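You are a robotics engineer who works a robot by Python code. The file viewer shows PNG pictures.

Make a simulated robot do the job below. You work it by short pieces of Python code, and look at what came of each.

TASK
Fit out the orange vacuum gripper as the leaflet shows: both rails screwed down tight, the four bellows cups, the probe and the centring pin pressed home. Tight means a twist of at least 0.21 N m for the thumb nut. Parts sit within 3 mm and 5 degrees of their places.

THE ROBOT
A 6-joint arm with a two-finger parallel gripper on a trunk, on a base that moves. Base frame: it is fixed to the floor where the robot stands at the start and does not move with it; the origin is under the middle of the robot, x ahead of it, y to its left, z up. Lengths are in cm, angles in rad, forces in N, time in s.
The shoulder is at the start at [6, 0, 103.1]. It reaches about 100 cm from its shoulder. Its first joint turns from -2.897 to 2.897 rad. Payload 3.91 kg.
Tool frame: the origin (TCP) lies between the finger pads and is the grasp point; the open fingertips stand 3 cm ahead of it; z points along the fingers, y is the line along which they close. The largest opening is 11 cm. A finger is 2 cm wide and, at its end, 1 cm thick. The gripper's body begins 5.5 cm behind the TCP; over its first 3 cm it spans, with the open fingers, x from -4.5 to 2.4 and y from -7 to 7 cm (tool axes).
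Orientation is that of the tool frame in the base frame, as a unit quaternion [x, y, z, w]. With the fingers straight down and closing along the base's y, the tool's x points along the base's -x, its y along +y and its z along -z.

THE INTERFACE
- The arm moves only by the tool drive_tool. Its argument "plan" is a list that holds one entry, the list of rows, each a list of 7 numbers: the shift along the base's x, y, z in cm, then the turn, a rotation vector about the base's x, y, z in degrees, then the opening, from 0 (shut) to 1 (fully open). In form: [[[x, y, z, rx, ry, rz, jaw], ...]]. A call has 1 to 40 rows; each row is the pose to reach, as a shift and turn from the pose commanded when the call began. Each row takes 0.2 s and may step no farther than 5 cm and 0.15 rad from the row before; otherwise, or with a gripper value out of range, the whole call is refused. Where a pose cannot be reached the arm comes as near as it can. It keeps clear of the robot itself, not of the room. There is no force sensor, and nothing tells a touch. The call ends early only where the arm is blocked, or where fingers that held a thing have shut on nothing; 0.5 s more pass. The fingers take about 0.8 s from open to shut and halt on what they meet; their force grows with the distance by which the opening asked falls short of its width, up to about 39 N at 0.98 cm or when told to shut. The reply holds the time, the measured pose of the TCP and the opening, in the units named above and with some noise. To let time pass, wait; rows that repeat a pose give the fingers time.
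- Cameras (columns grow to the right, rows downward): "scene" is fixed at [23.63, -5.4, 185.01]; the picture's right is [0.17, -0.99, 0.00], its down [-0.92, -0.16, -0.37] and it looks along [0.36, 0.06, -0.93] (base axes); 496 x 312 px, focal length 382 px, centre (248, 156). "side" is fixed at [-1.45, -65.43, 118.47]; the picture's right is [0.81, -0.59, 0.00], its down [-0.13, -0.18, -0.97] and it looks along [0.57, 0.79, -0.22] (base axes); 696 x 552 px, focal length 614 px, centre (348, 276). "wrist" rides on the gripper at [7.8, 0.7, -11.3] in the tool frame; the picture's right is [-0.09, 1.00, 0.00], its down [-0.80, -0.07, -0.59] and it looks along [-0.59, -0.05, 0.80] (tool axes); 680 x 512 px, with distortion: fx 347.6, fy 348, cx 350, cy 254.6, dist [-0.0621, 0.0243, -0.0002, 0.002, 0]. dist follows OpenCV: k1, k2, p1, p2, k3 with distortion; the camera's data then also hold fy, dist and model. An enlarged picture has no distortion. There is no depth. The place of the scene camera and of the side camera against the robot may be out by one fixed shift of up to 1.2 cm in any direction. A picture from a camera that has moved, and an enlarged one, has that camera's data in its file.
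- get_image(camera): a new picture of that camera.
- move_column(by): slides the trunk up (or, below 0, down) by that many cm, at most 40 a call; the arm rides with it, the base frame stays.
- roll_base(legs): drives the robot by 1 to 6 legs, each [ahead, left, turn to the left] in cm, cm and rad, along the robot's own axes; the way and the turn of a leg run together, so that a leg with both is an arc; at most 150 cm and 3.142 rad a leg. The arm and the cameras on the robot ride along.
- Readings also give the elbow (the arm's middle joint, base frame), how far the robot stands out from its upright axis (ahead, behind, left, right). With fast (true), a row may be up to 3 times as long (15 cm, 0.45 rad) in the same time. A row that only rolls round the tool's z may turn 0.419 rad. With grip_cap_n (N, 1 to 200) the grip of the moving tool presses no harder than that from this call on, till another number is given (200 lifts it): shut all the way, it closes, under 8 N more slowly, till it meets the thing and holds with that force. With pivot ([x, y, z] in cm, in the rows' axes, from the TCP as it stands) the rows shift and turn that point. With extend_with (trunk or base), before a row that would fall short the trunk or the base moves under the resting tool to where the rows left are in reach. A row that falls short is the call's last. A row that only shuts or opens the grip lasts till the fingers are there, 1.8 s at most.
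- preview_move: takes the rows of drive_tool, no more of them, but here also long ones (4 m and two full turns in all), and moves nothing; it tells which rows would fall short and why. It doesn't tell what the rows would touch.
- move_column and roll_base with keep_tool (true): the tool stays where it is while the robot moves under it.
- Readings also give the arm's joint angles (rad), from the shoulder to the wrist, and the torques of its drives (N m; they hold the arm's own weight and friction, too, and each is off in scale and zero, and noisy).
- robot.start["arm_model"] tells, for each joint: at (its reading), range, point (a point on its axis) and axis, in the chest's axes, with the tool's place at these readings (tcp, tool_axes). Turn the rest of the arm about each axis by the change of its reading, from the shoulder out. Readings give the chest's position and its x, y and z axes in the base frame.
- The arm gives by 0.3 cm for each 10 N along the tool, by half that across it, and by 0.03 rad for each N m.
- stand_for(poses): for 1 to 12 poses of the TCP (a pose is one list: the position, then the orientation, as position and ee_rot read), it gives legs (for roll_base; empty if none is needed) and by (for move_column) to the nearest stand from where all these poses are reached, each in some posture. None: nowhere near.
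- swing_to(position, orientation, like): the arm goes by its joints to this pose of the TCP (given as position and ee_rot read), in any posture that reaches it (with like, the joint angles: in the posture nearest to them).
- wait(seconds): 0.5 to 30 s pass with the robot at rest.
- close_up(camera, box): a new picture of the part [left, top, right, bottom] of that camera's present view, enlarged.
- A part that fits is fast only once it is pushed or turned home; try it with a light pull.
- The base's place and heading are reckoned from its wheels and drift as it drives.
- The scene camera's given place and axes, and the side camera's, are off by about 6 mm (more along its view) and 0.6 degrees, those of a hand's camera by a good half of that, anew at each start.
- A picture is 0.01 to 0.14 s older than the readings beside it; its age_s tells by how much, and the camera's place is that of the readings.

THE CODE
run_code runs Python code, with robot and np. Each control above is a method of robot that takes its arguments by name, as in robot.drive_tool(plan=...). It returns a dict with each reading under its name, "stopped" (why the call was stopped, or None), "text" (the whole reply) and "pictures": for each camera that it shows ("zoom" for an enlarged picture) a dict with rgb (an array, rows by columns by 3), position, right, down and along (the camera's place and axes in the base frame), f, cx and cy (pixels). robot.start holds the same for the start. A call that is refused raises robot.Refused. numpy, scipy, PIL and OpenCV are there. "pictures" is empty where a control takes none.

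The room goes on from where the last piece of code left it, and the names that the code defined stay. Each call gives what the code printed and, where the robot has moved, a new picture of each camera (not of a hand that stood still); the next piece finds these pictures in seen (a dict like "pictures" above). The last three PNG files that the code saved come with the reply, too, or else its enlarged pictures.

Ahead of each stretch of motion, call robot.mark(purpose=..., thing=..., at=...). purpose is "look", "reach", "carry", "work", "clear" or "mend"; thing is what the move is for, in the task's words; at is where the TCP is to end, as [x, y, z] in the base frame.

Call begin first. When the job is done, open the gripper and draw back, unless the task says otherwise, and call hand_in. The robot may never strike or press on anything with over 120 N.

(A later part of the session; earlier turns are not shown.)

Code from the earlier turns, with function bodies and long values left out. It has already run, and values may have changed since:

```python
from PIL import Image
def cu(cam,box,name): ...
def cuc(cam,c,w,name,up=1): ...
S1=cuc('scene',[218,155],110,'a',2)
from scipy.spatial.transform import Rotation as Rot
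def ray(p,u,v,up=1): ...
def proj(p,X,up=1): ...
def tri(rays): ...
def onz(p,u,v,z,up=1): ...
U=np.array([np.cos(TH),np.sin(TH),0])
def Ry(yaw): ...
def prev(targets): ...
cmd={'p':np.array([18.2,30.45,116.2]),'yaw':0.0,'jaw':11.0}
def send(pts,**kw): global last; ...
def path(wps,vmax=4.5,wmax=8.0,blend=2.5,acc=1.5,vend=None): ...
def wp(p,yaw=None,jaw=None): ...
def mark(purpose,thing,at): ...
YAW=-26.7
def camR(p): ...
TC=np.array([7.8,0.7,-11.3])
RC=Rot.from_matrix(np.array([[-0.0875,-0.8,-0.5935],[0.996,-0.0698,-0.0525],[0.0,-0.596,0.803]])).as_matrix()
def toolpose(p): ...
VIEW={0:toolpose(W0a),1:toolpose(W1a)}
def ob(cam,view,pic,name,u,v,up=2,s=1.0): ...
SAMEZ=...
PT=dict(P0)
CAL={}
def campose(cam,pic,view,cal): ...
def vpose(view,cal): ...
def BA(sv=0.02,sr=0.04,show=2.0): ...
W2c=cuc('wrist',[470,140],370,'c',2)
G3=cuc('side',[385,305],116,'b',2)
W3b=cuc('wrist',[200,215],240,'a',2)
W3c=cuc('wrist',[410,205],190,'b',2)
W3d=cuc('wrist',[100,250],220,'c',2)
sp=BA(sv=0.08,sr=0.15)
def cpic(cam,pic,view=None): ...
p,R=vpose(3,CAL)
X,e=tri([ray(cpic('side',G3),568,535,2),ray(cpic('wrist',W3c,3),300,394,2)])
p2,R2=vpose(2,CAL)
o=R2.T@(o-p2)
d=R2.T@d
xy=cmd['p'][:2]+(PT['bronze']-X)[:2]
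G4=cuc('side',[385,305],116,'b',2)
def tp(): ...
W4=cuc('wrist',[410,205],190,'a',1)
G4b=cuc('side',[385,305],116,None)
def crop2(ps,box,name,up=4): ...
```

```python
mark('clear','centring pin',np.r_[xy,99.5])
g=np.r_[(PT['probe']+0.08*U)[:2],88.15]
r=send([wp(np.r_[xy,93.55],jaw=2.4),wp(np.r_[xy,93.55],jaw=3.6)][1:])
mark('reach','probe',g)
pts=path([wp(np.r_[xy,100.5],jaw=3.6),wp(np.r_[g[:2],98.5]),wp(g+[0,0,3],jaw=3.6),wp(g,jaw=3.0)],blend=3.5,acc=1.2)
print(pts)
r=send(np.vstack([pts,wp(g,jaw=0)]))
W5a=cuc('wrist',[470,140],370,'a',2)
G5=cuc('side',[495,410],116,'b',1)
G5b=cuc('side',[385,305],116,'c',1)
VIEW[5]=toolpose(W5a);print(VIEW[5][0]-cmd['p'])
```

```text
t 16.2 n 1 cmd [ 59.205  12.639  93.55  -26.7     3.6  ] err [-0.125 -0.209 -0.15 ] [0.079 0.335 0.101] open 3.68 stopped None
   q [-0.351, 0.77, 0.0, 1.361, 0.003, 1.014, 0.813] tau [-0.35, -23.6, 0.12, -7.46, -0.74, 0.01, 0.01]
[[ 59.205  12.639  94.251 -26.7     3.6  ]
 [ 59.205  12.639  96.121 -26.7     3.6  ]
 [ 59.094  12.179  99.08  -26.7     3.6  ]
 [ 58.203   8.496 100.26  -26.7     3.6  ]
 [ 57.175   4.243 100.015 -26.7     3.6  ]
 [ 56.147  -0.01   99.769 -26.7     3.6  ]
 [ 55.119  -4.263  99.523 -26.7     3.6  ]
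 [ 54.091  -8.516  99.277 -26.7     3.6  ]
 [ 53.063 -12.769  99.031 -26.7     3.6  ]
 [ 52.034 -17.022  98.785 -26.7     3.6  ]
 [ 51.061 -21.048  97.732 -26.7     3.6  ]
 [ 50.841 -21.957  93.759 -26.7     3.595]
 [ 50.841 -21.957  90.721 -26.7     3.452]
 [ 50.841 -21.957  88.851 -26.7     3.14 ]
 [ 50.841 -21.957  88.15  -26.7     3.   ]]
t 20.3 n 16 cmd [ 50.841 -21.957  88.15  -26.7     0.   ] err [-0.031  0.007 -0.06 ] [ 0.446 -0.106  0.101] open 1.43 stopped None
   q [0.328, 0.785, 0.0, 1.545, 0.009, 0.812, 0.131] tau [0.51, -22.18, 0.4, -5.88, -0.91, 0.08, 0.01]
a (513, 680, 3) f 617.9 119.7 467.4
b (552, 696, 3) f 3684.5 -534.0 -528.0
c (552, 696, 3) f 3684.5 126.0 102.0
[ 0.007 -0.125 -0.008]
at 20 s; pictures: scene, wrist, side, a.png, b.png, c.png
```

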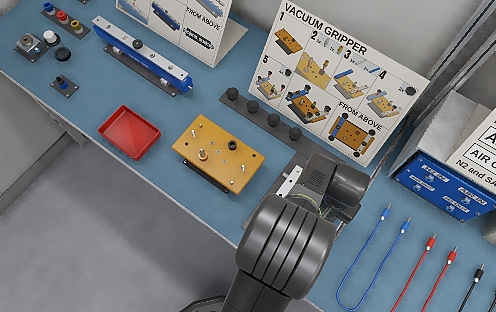

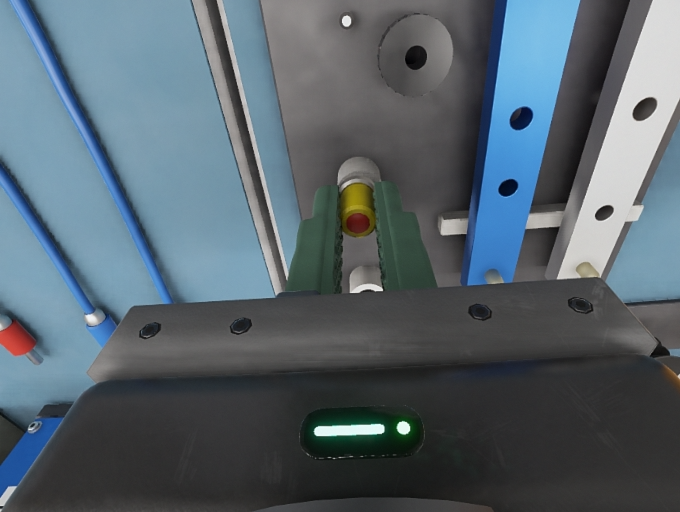

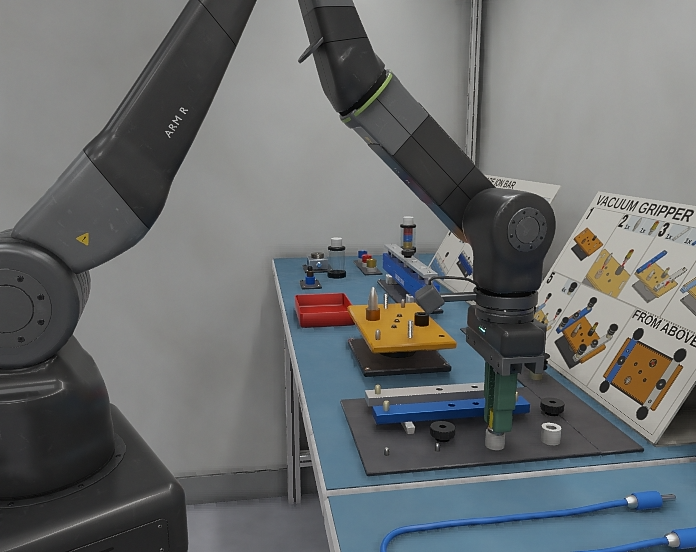

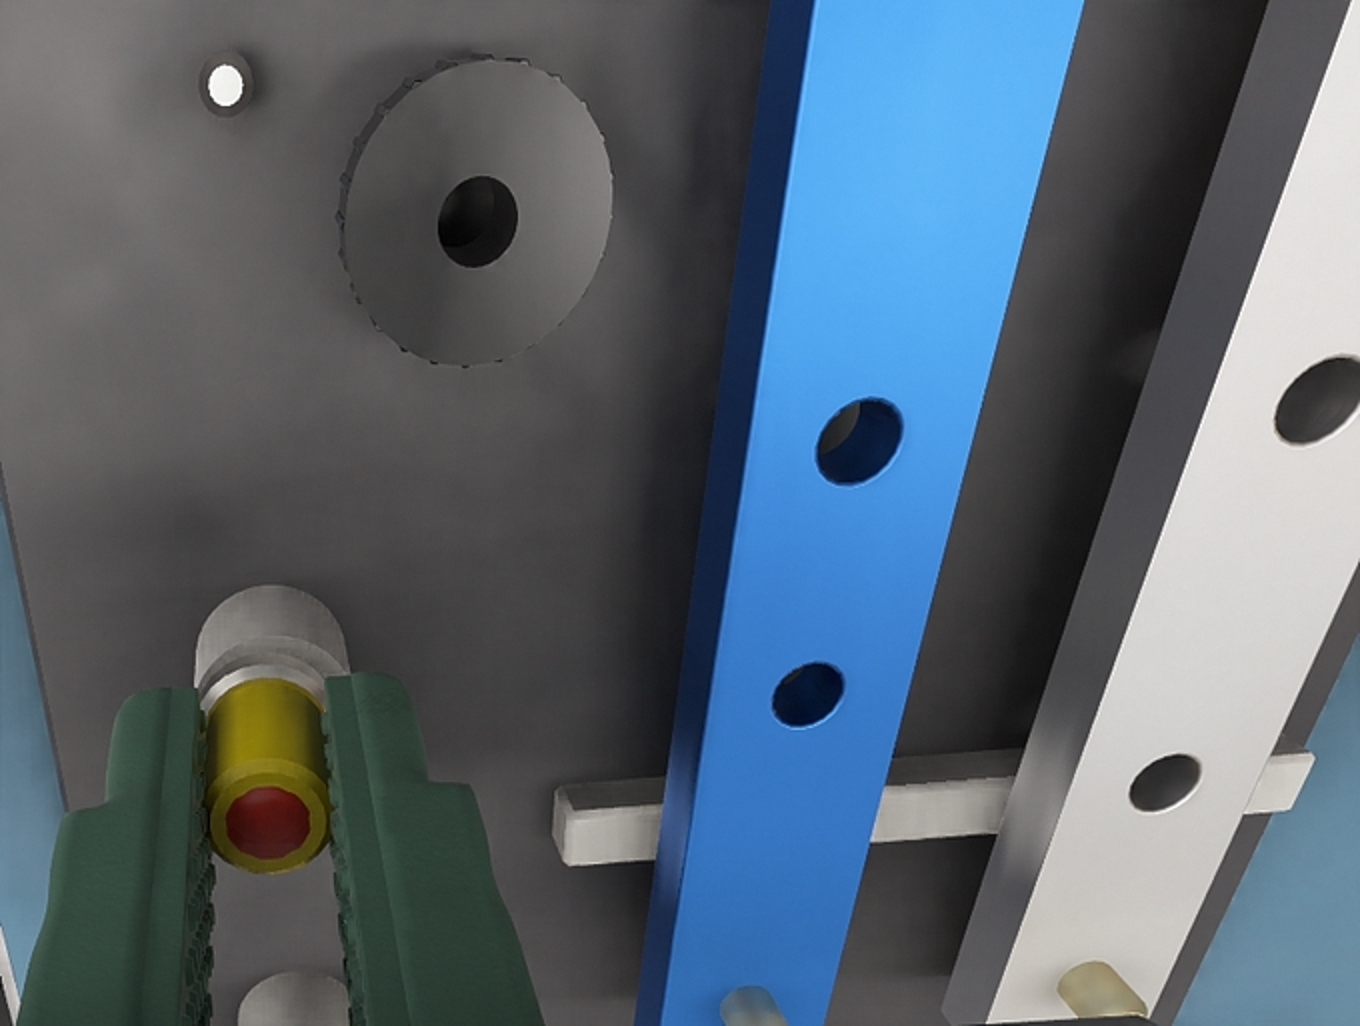

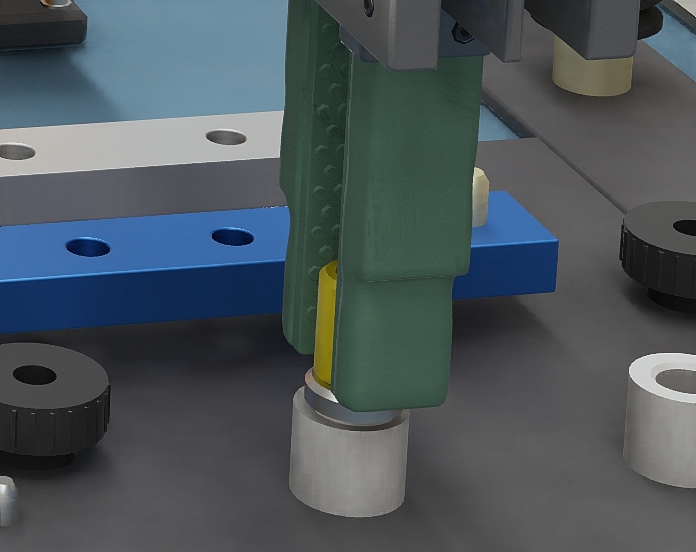

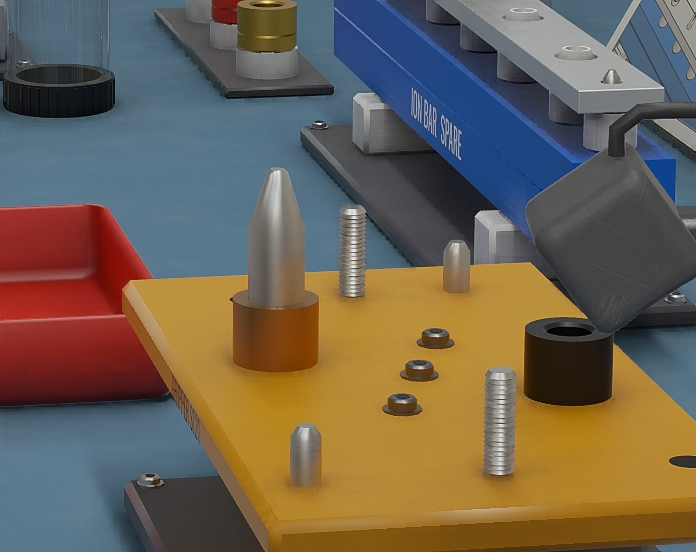

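```python
for k,u,v in [('peg',226,85),('nut1',478,222),('bH0',860,441),('bH1',808,695),('wH1',1165,783),('wH0',1320,401)]: ob('wrist',5,W5a,k,u,v,2,0.7)
h=np.r_[(PT['black']-0.08*U)[:2],96.0]
mark('carry','probe',np.r_[h[:2],93.8])
pts=path([wp(g+[0,0,3]),wp(np.r_[g[:2],99.5]),wp(np.r_[h[:2],99.5]),wp(h)],blend=4,acc=1.0)
r=send(pts)
W6a=cuc('wrist',[385,135],350,'a',2)
W6b=cuc('wrist',[357,195],120,'b',1)
G6=cuc('side',[410,310],116,'c',2)
VIEW[6]=toolpose(W6a);print(VIEW[6][0]-cmd['p'])
```

```text
t 23.6 n 14 cmd [ 63.776   5.385  96.    -26.7     0.   ] err [ 0.074 -0.025 -0.15 ] [-0.223  0.053  0.101] open 1.43 stopped None
   q [-0.206, 0.798, 0.0, 1.225, -0.002, 1.117, 0.67] tau [-0.31, -24.57, 0.34, -7.87, -0.84, -0.01, 0.0]
a (513, 680, 3) f 652.7 272.9 488.8
b (513, 680, 3) f 1955.6 300.8 593.5
c (552, 696, 3) f 3684.5 -24.0 72.0
[-0.045 -0.008 -0.186]
at 24 s; pictures: scene, wrist, side, a.png, b.png, c.png
```

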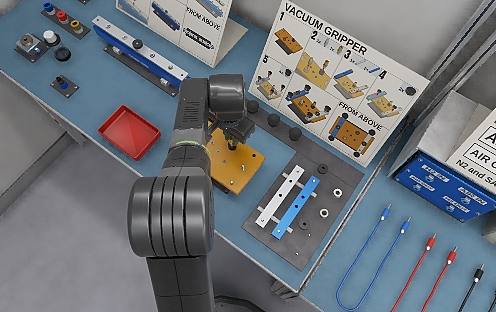

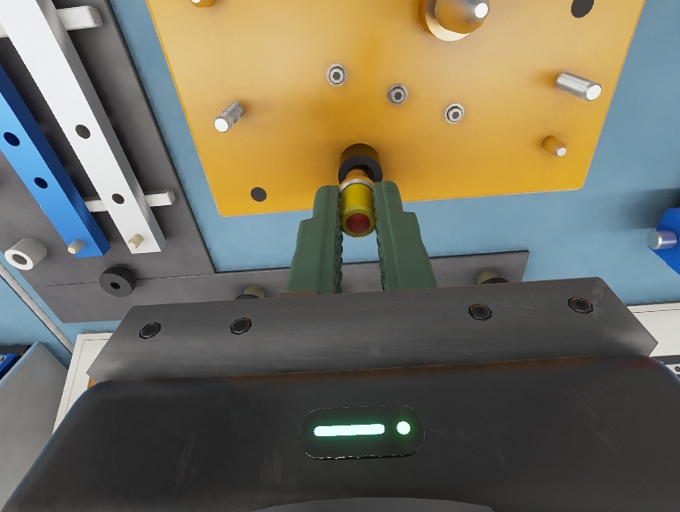

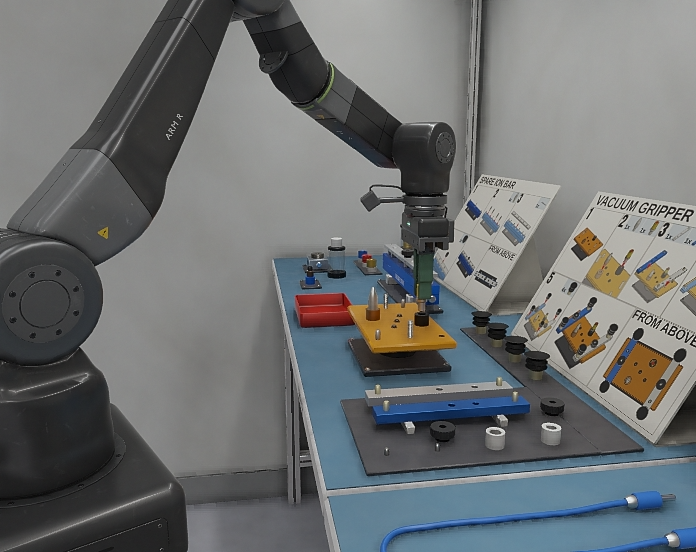

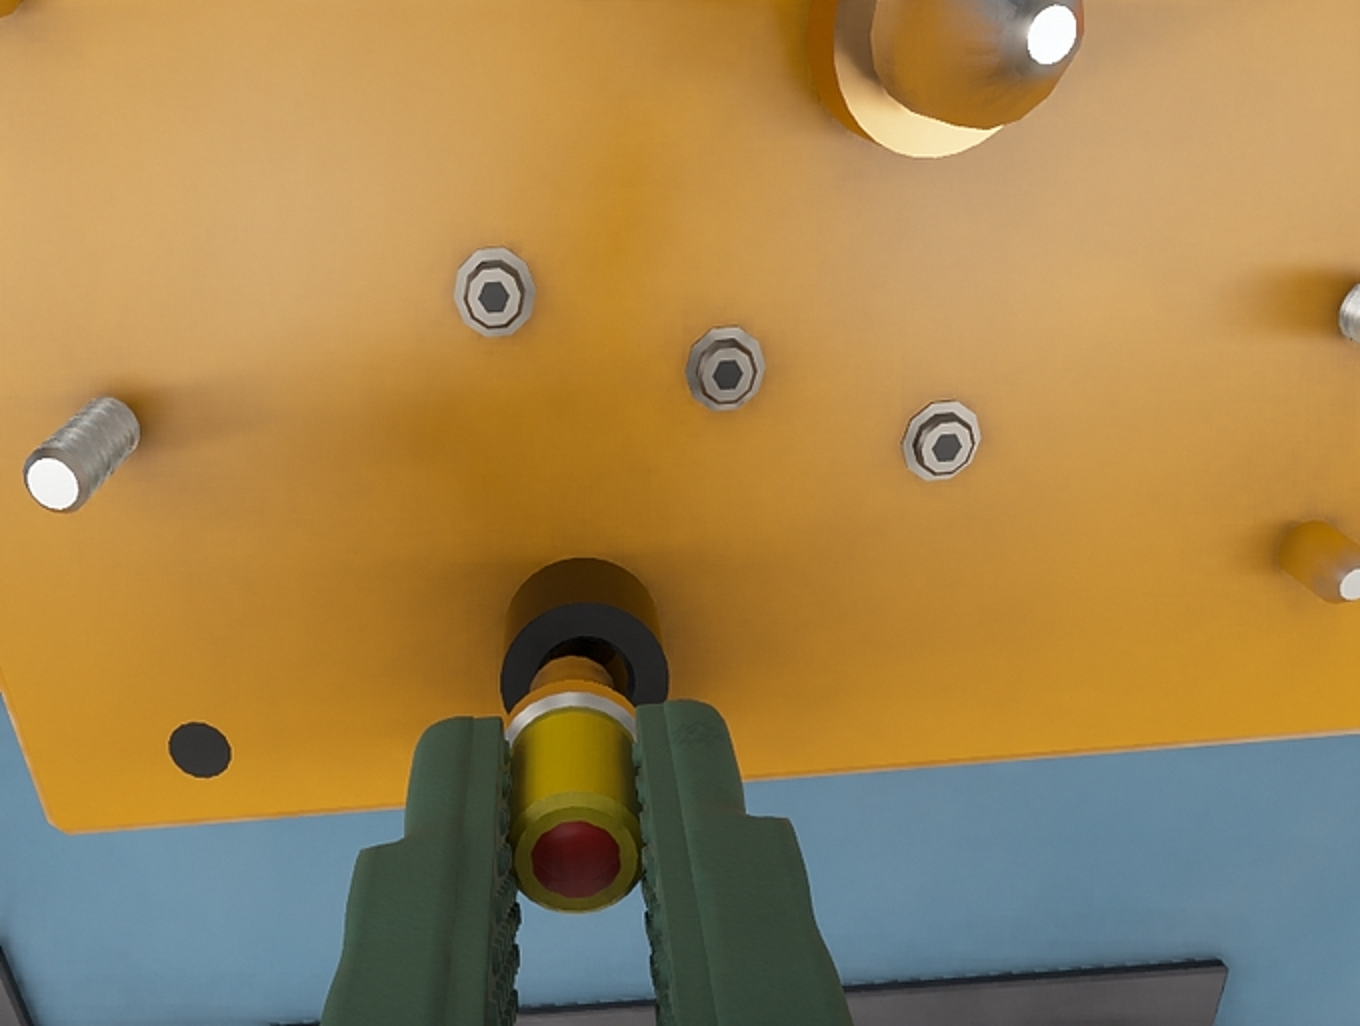

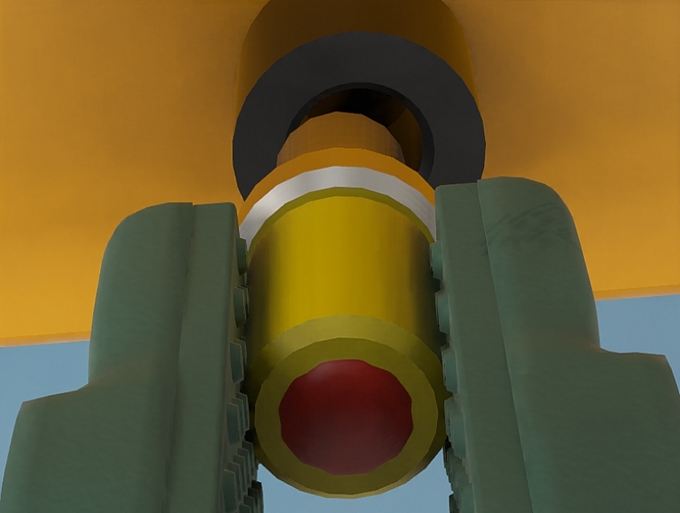

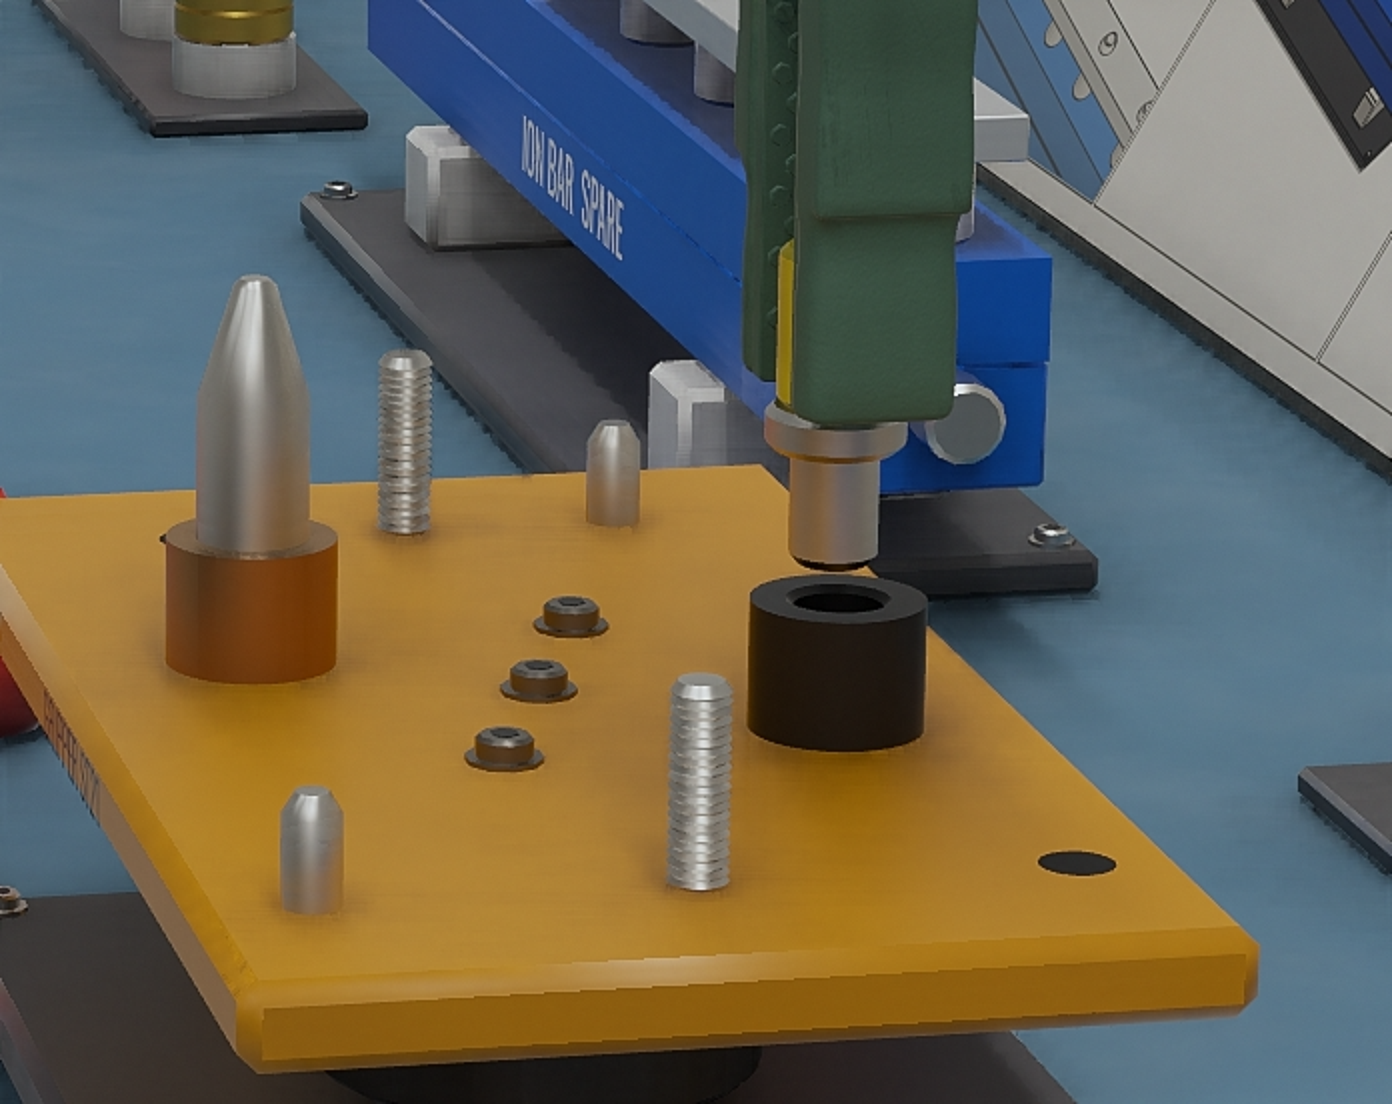

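```python
for k,u,v in [('studR',52,484),('sc3',493,297),('sc2',728,375),('sc1',947,448),('dotR',200,749)]: ob('wrist',6,W6a,k,u,v,2,0.7)
ob('wrist',6,W6b,'black',359,159,1,2.5)
W6c=cuc('wrist',[530,85],220,'a',2)
W6d=cuc('wrist',[135,190],270,'b',2)
```

```text
a (513, 680, 3) f 1023.7 -205.1 769.7
b (513, 680, 3) f 825.2 870.8 416.5
at 24 s; pictures: a.png, b.png
```

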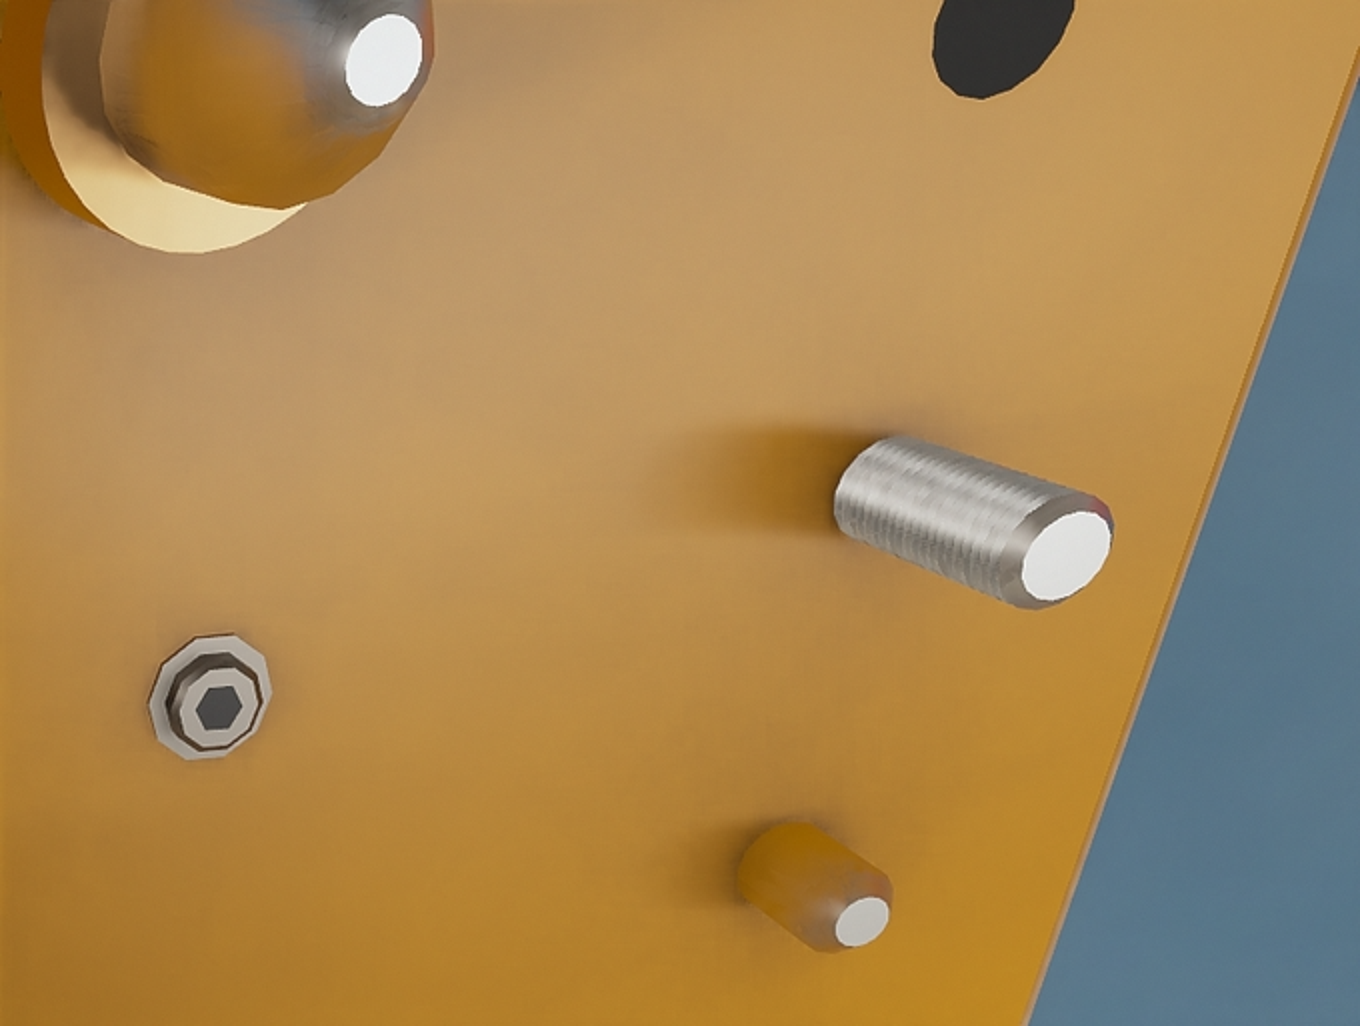

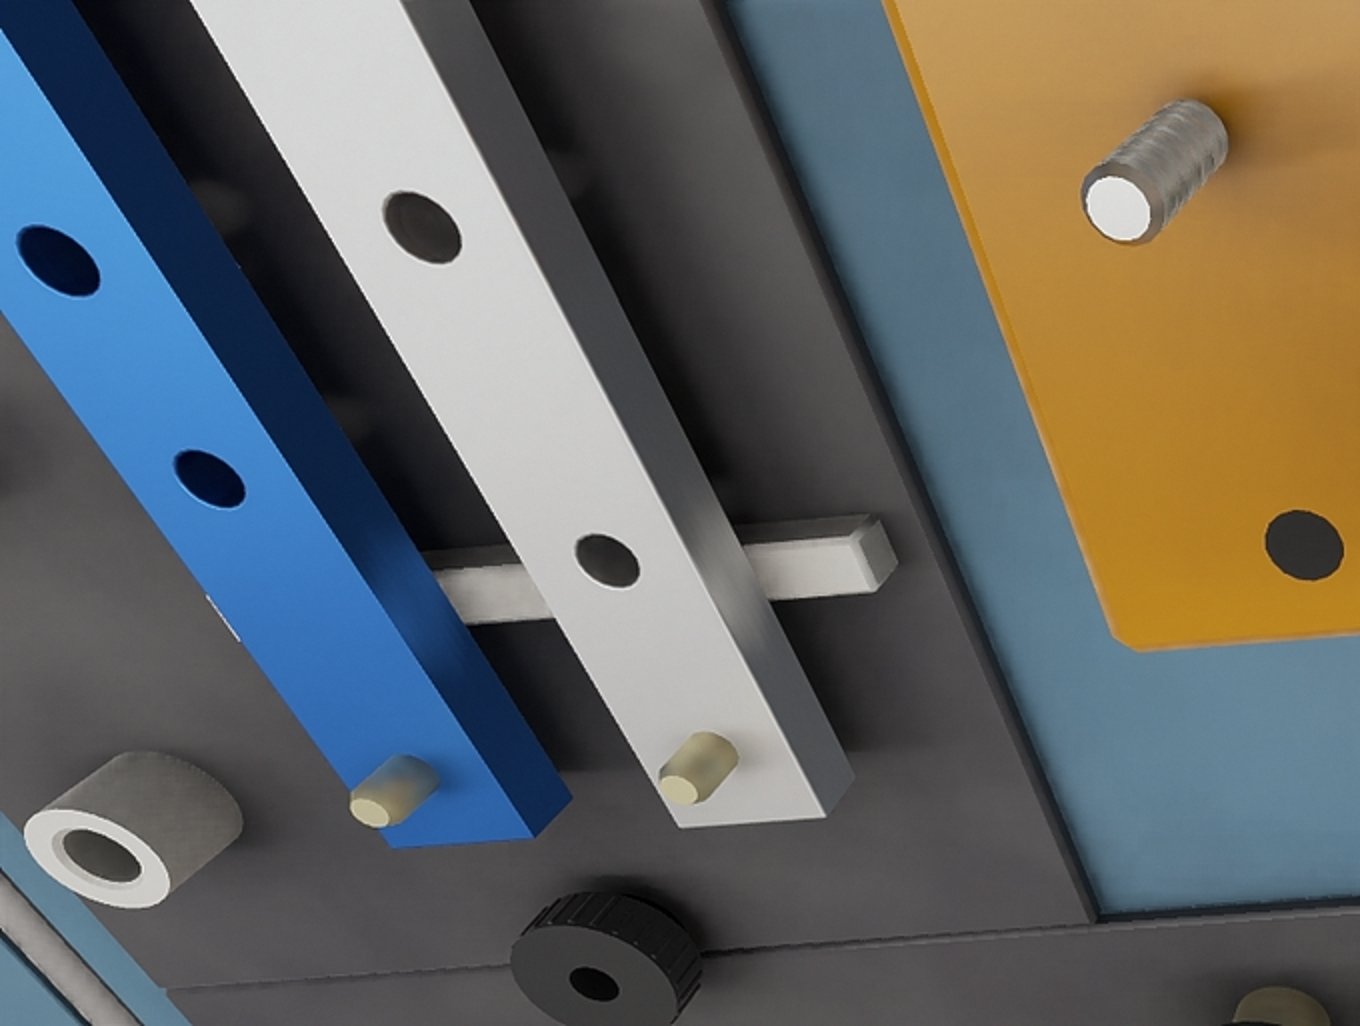

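```python
PT['pinT']=PT['bronze']+[0,0,3.6]
for k,u,v in [('pinT',384,60),('studL',1066,556),('dowL',862,921),('sc1',219,707)]: ob('wrist',6,W6c,k,u,v,2,0.9)
for k,u,v in [('bH0',59,261),('bH1',210,479),('wH0',423,227),('wH1',607,561),('bS2',369,812),('wS2',678,789),('nut2',594,984),('studR',1117,208),('dotR',1304,545)]: ob('wrist',6,W6d,k,u,v,2,0.8)
ob('side',None,G6,'pinT',255,278,2,0.8)
sp=BA(sv=0.08,sr=0.15)
p,R=vpose(6,CAL);print('tool',p,(Rot.from_matrix(R)*Ry(YAW).inv()).as_rotvec(degrees=True))
X,e=tri([ray(cpic('side',G6),833,551,2),ray(cpic('wrist',W6b,6),340,176,1)]);print('stem',X,e,R.T@(X-p))
print('bush in tool',R.T@(PT['black']-p),PT['black'],PT['pinT'],PT['bronze'])
o,d=ray(cpic('wrist',W6b,6),346,416,1);o=R.T@(o-p);d=R.T@d;print('top in tool',o+d*(1.05-o[2])/d[2])
```

```text
scene [ 0.04   0.103 -0.283  0.334  0.294 -0.117] +- [0.359 0.384 0.215 0.216 0.207 0.091]
side [-0.248 -0.272 -0.777  0.316 -0.394  0.058] +- [0.157 0.116 0.11  0.052 0.094 0.056]
wrist [-0.027 -0.434 -0.1   -0.235  0.243 -0.143] +- [0.036 0.032 0.06  0.114 0.105 0.082]
fing [0.075 0.089 0.   ] +- [0.01  0.011 0.049]
('v', 0) [-0.01   0.002 -0.018 -0.02   0.005 -0.022] +- 
('v', 1) [ 0.023  0.051  0.034  0.033 -0.003  0.027] +- 
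('v', 2) [-0.094  0.01  -0.06  -0.012  0.061  0.1  ] +- 
('v', 3) [ 0.061  0.065 -0.013 -0.035 -0.119  0.073] +- 
('v', 5) [-0.017 -0.027 -0.014  0.005  0.045 -0.03 ] +- 
('v', 6) [ 0.031 -0.114  0.088 -0.048 -0.02   0.   ] +- 
rms 0.31824943762898944
tool [63.762  5.263 95.902] [-0.095  0.062  0.056]
stem [63.657  5.323 90.706] [np.float64(0.007047010936436572), np.float64(0.007047010936459768)] [0.12  0.016 5.196]
bush in tool [-0.027  0.194  5.912] [63.867  5.414 89.989] [59.366 12.534 93.701] [59.361 12.56  89.991]
top in tool [ 0.102 -0.014  1.05 ]
at 24 s; pictures: none, as the robot has not moved
```

```python
xy=cmd['p'][:2]+(PT['black']-X)[:2]*0.9
mark('work','probe',np.r_[xy,93.7])
r=send([wp(np.r_[xy,z]) for z in (95.8,95.55,95.25,94.9,94.5,94.1,93.7,93.35,93.0,92.7)]);t=tp()
if t[0][2]<93.9:
    r=send([wp(np.r_[xy,z]) for z in (93.3,93.75,94.0)]);tp()
W7=cuc('wrist',[357,195],120,'b',1)
G7=cuc('side',[410,310],116,'c',2)
```

```text
t 25.8 n 10 cmd [ 63.966   5.467  92.7   -26.7     0.   ] err [0.064 0.033 1.06 ] [-0.138 -0.085  0.101] open 1.43 stopped None
   q [-0.206, 0.836, 0.0, 1.229, -0.002, 1.073, 0.67] tau [-0.38, -11.95, 0.34, -2.5, 0.33, -0.54, 0.0]
   tool [63.985  5.415 93.636] d [ 0.02  -0.052  0.936] [ 0.088 -0.105  0.151]
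t 26.6 n 3 cmd [ 63.966   5.467  94.    -26.7     0.   ] err [ 0.074  0.033 -0.23 ] [-0.138 -0.085  0.101] open 1.43 stopped None
   q [-0.206, 0.829, 0.0, 1.236, -0.002, 1.073, 0.672] tau [-0.93, -27.67, 0.36, -7.67, -0.96, 0.59, 0.07]
   tool [63.984  5.412 93.631] d [ 0.019 -0.055 -0.369] [ 0.092 -0.063  0.115]
b (513, 680, 3) f 1955.6 300.8 593.5
c (552, 696, 3) f 3684.5 -24.0 72.0
at 27 s; pictures: scene, wrist, side, b.png, c.png
```

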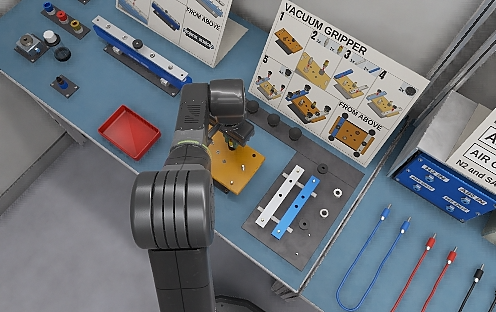

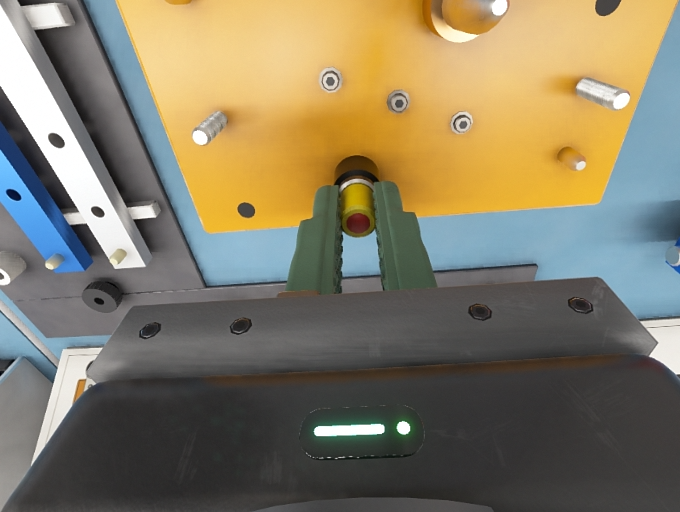

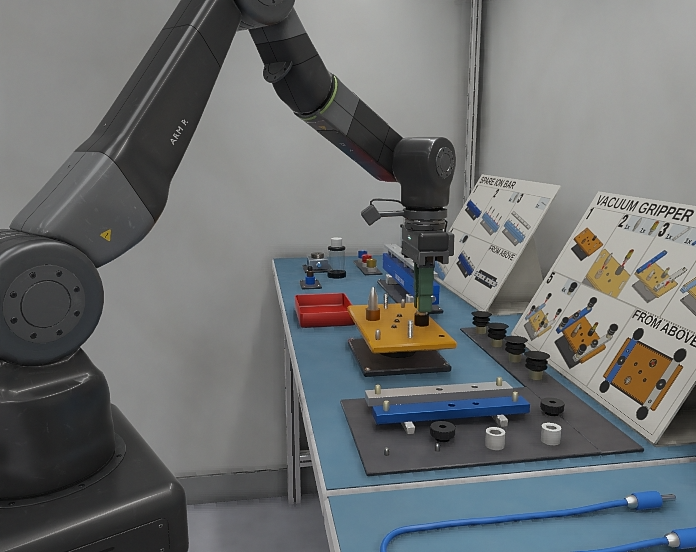

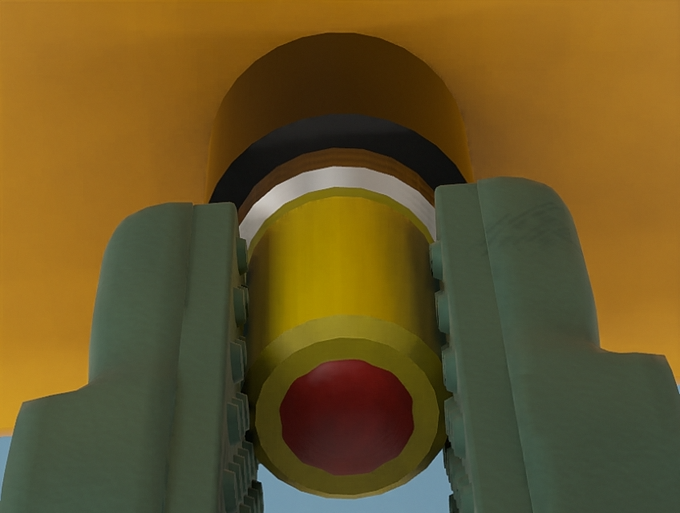

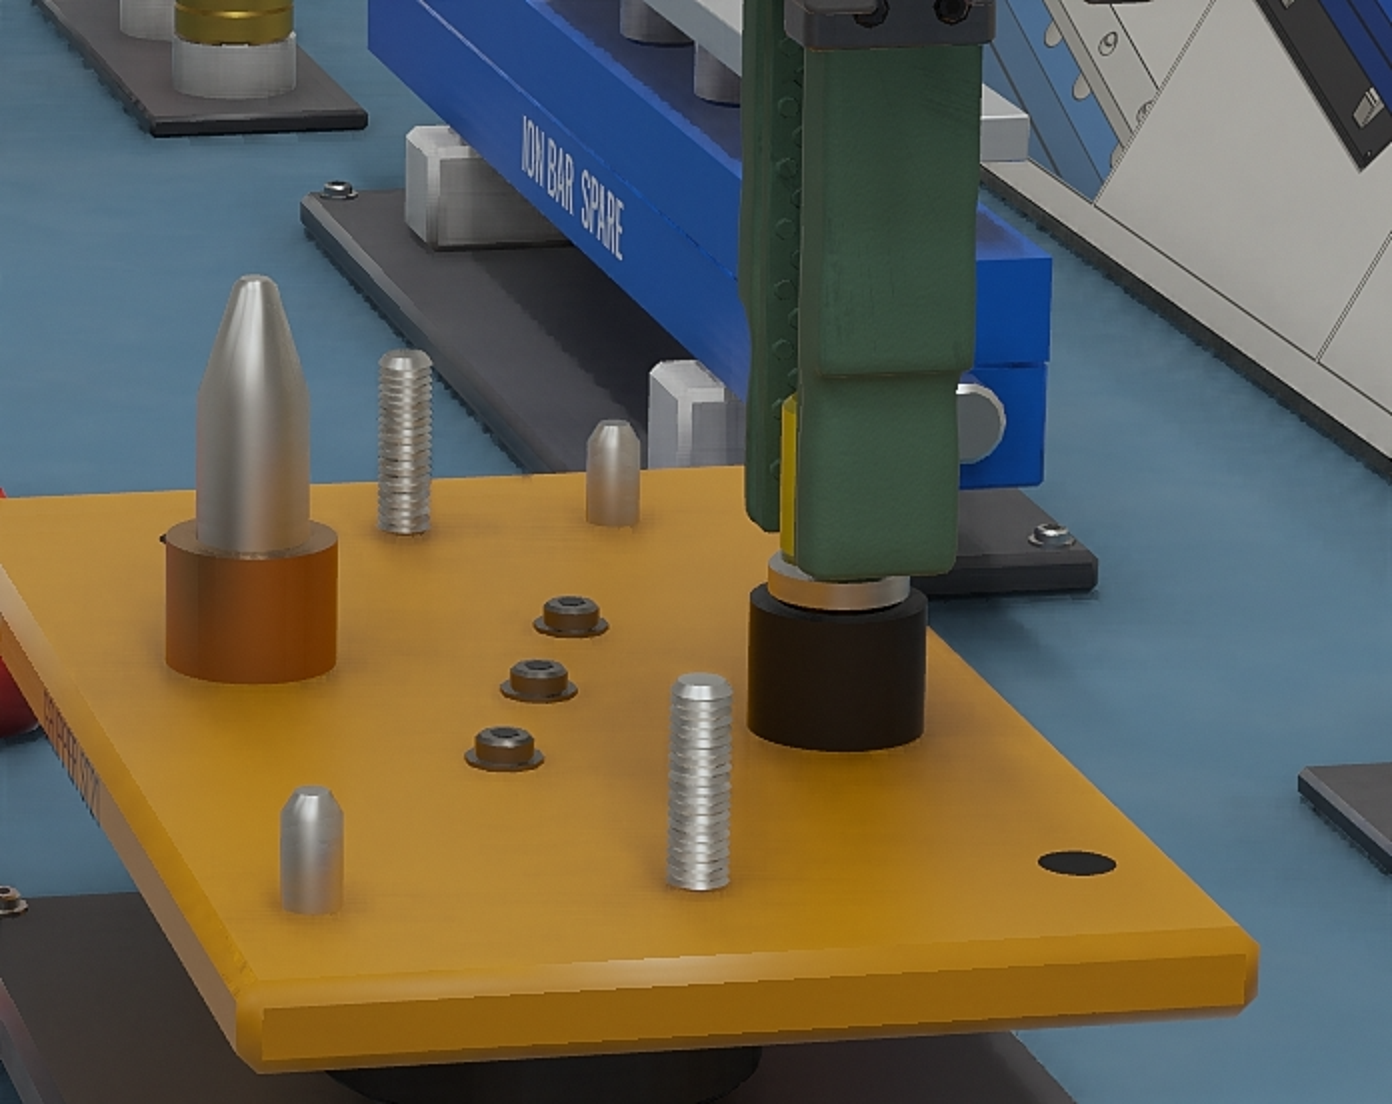

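```python
def ang(a,b): d=PT[b]-PT[a];return np.degrees(np.arctan2(d[1],d[0])),np.linalg.norm(d[:2])
for a,b in [('wS1','wS2'),('wH0','wH1'),('bS1','bS2'),('studR','studL'),('dowR','studR'),('dowR','dotR'),('studL','dowL'),('dotL','dowL')]: print(a,b,ang(a,b))
print({k:PT[k] for k in ['wH0','bH0','studR','studL','dotR','nut1','nut2']})
YAW=ang('studR','studL')[0]-90
TH=np.radians(YAW);U=np.array([np.cos(TH),np.sin(TH),0]);V=np.array([-np.sin(TH),np.cos(TH),0])
yw=ang('wS1','wS2')[0]+180
g=np.r_[PT['wH0'][:2],86.7]
mark('clear','probe',np.r_[xy,99])
r=send([wp(np.r_[xy,93.9],jaw=3.6)])
mark('reach','grey rail',g)
pts=path([wp(np.r_[xy,99.0],cmd['yaw']+15),wp(np.r_[g[:2],97.5],yw-35,4.0),wp(g+[0,0,3],yw,4.0)],blend=5,acc=1.5,wmax=8.4)
print(pts)
r=send(pts)
W8a=cuc('wrist',[365,135],350,'a',2)
G8=cuc('side',[440,385],150,'b',1)
VIEW[8]=toolpose(W8a);print(VIEW[8][0]-cmd['p'])
```

```text
wS1 wS2 (np.float64(-26.403337956840303), np.float64(16.992262515361087))
wH0 wH1 (np.float64(-26.428170204437574), np.float64(4.98996633858511))
bS1 bS2 (np.float64(-26.363611323216446), np.float64(16.994919916275872))
studR studL (np.float64(63.6569701543454), np.float64(16.982185847252342))
dowR studR (np.float64(-26.518046501787097), np.float64(4.997056391276857))
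dowR dotR (np.float64(-26.39237958516032), np.float64(9.985222036997921))
studL dowL (np.float64(-26.44395485678624), np.float64(3.195844469786584))
dotL dowL (np.float64(-26.443493548938537), np.float64(6.386870839279267))
{'wH0': array([53.49 , -9.655, 84.688]), 'bH0': array([ 51.183, -14.281,  84.69 ]), 'studR': array([57.832,  1.376, 90.888]), 'studL': array([65.368, 16.594, 90.887]), 'dotR': array([62.305, -0.832, 88.198]), 'nut1': array([ 46.95 , -17.072,  84.103]), 'nut2': array([ 63.529, -20.36 ,  84.104])}
t 27.4 n 1 cmd [ 63.966   5.467  93.9   -26.7     3.6  ] err [ 0.024  0.123 -0.03 ] [-0.138 -0.085  0.101] open 3.68 stopped None
   q [-0.208, 0.829, 0.0, 1.234, -0.002, 1.075, 0.672] tau [-0.33, -24.44, 0.39, -8.05, -0.75, 0.08, 0.01]
[[ 63.966   5.467  94.452 -25.076   3.6  ]
 [ 63.966   5.467  95.925 -20.744   3.6  ]
 [ 63.873   5.333  97.912 -13.706   3.604]
 [ 63.455   4.729  98.845  -5.584   3.62 ]
 [ 62.821   3.814  98.836   2.537   3.644]
 [ 62.168   2.872  98.743  10.659   3.669]
 [ 61.515   1.929  98.649  18.78    3.694]
 [ 60.862   0.987  98.556  26.902   3.719]
 [ 60.209   0.044  98.462  35.023   3.743]
 [ 59.556  -0.898  98.369  43.145   3.768]
 [ 58.904  -1.841  98.275  51.266   3.793]
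 [ 58.251  -2.783  98.182  59.388   3.818]
 [ 57.598  -3.726  98.088  67.509   3.843]
 [ 56.945  -4.668  97.995  75.631   3.868]
 [ 56.292  -5.611  97.901  83.752   3.893]
 [ 55.639  -6.553  97.808  91.873   3.918]
 [ 54.986  -7.496  97.714  99.995   3.943]
 [ 54.333  -8.438  97.621 108.116   3.968]
 [ 53.785  -9.229  97.25  116.238   3.989]
 [ 53.519  -9.614  96.141 124.359   3.999]
 [ 53.49   -9.655  94.406 132.481   4.   ]
 [ 53.49   -9.655  92.596 140.602   4.   ]
 [ 53.49   -9.655  91.027 147.641   4.   ]
 [ 53.49   -9.655  90.062 151.972   4.   ]
 [ 53.49   -9.655  89.7   153.597   4.   ]]
t 33.4 n 25 cmd [ 53.49   -9.655  89.7   153.597   4.   ] err [ 0.02  -0.065 -0.07 ] [ 0.138  0.085 -0.196] open 3.93 stopped None
   q [0.066, 0.731, 0.0, 1.59, 0.002, 0.824, -2.745] tau [-0.86, -21.62, 0.46, -6.03, -0.69, -0.08, 0.07]
a (513, 680, 3) f 652.3 312.2 489.1
b (552, 696, 3) f 2848.5 -78.8 -229.6
[ 0.002  0.001 -0.004]
at 33 s; pictures: scene, wrist, side, a.png, b.png
```

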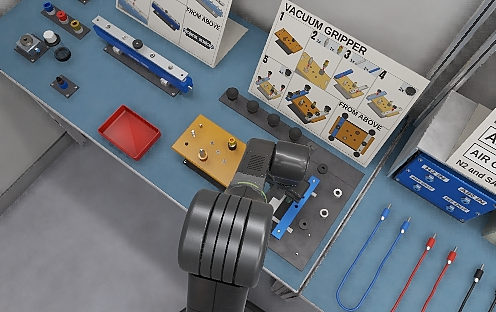

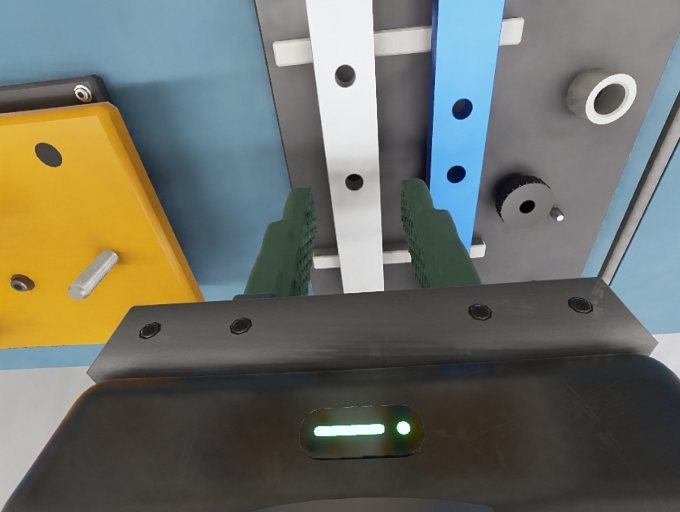

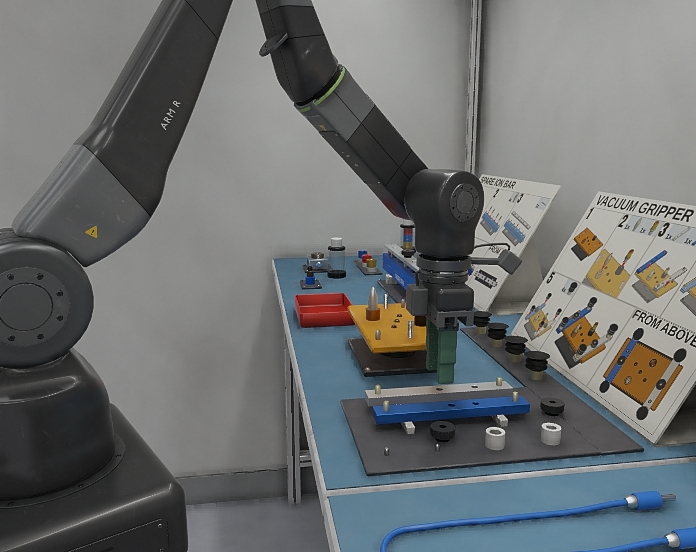

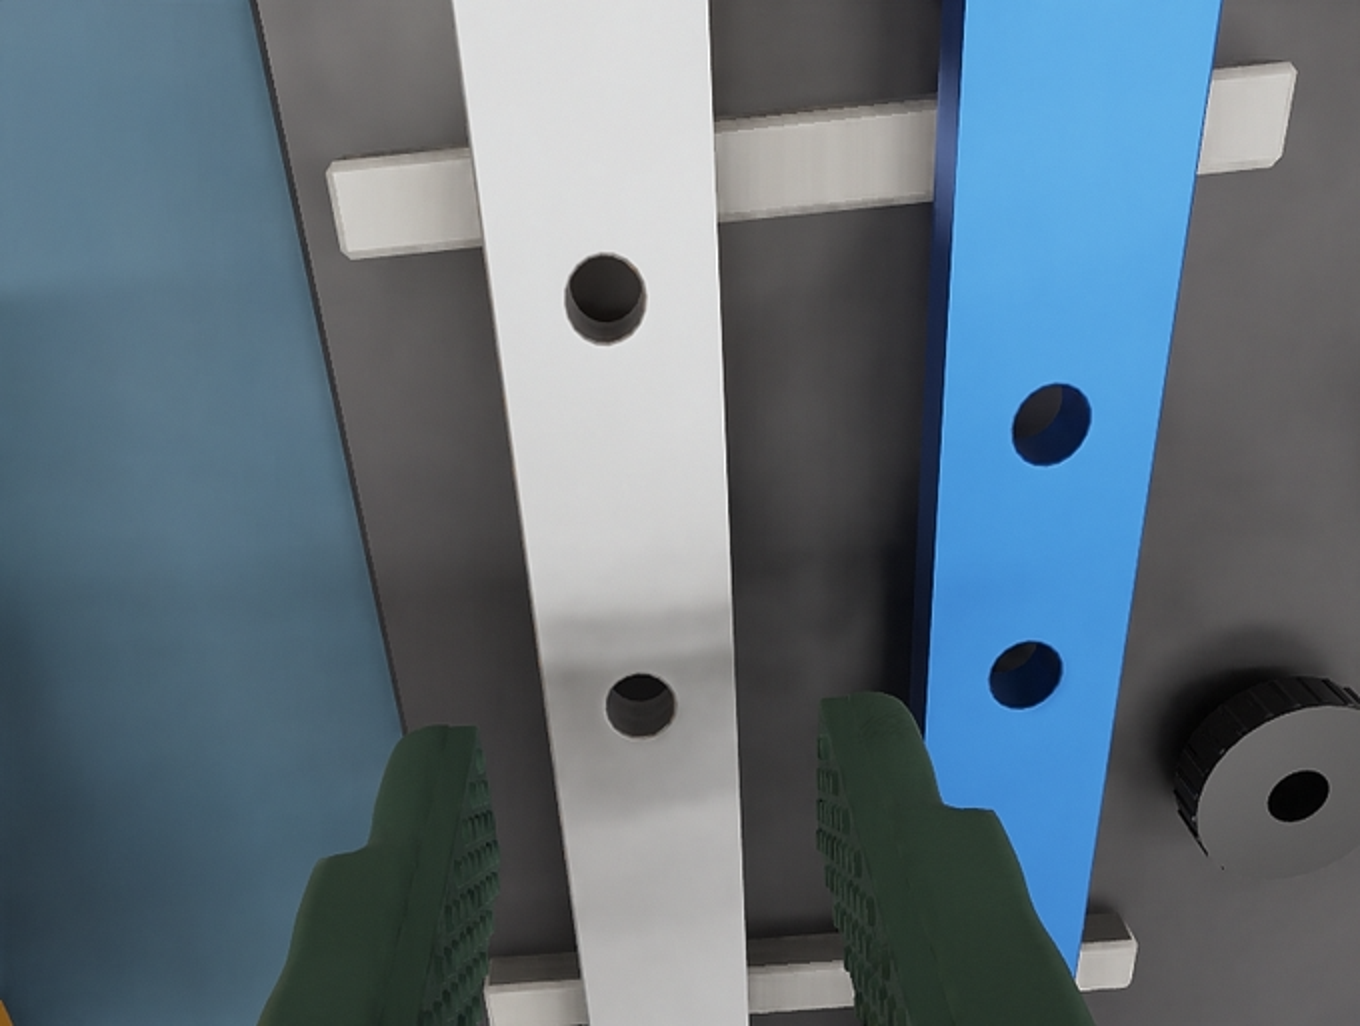

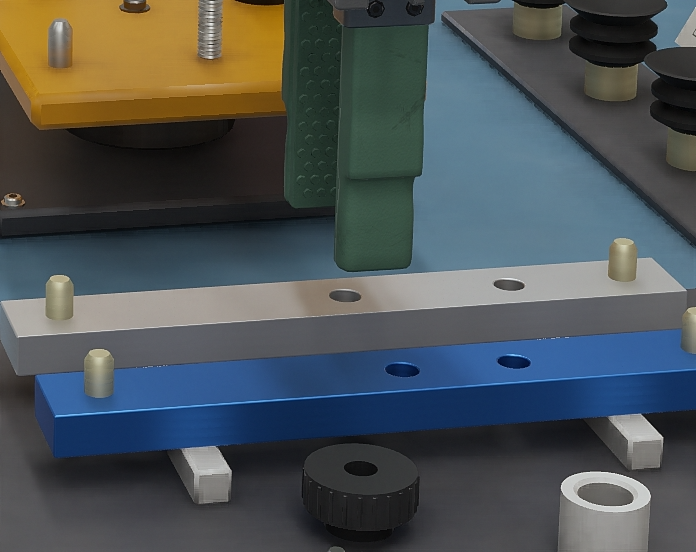

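```python
for k,u,v in [('wH1',605,299),('wH0',641,706),('bH1',1051,424),('bH0',1026,675),('nut1',1298,795)]: ob('wrist',8,W8a,k,u,v,2,0.7)
W8b=cuc('wrist',[110,215],220,'a',2)
for k in ['studR','dotR','sc3']: print(k,proj(cpic('wrist',W8b),PT[k],2))
```

```text
a (513, 680, 3) f 1004.1 1059.8 375.7
studR [ 502.504 1001.931]
dotR [330.486 168.437]
sc3 [136.201 954.926]
at 33 s; pictures: a.png
```

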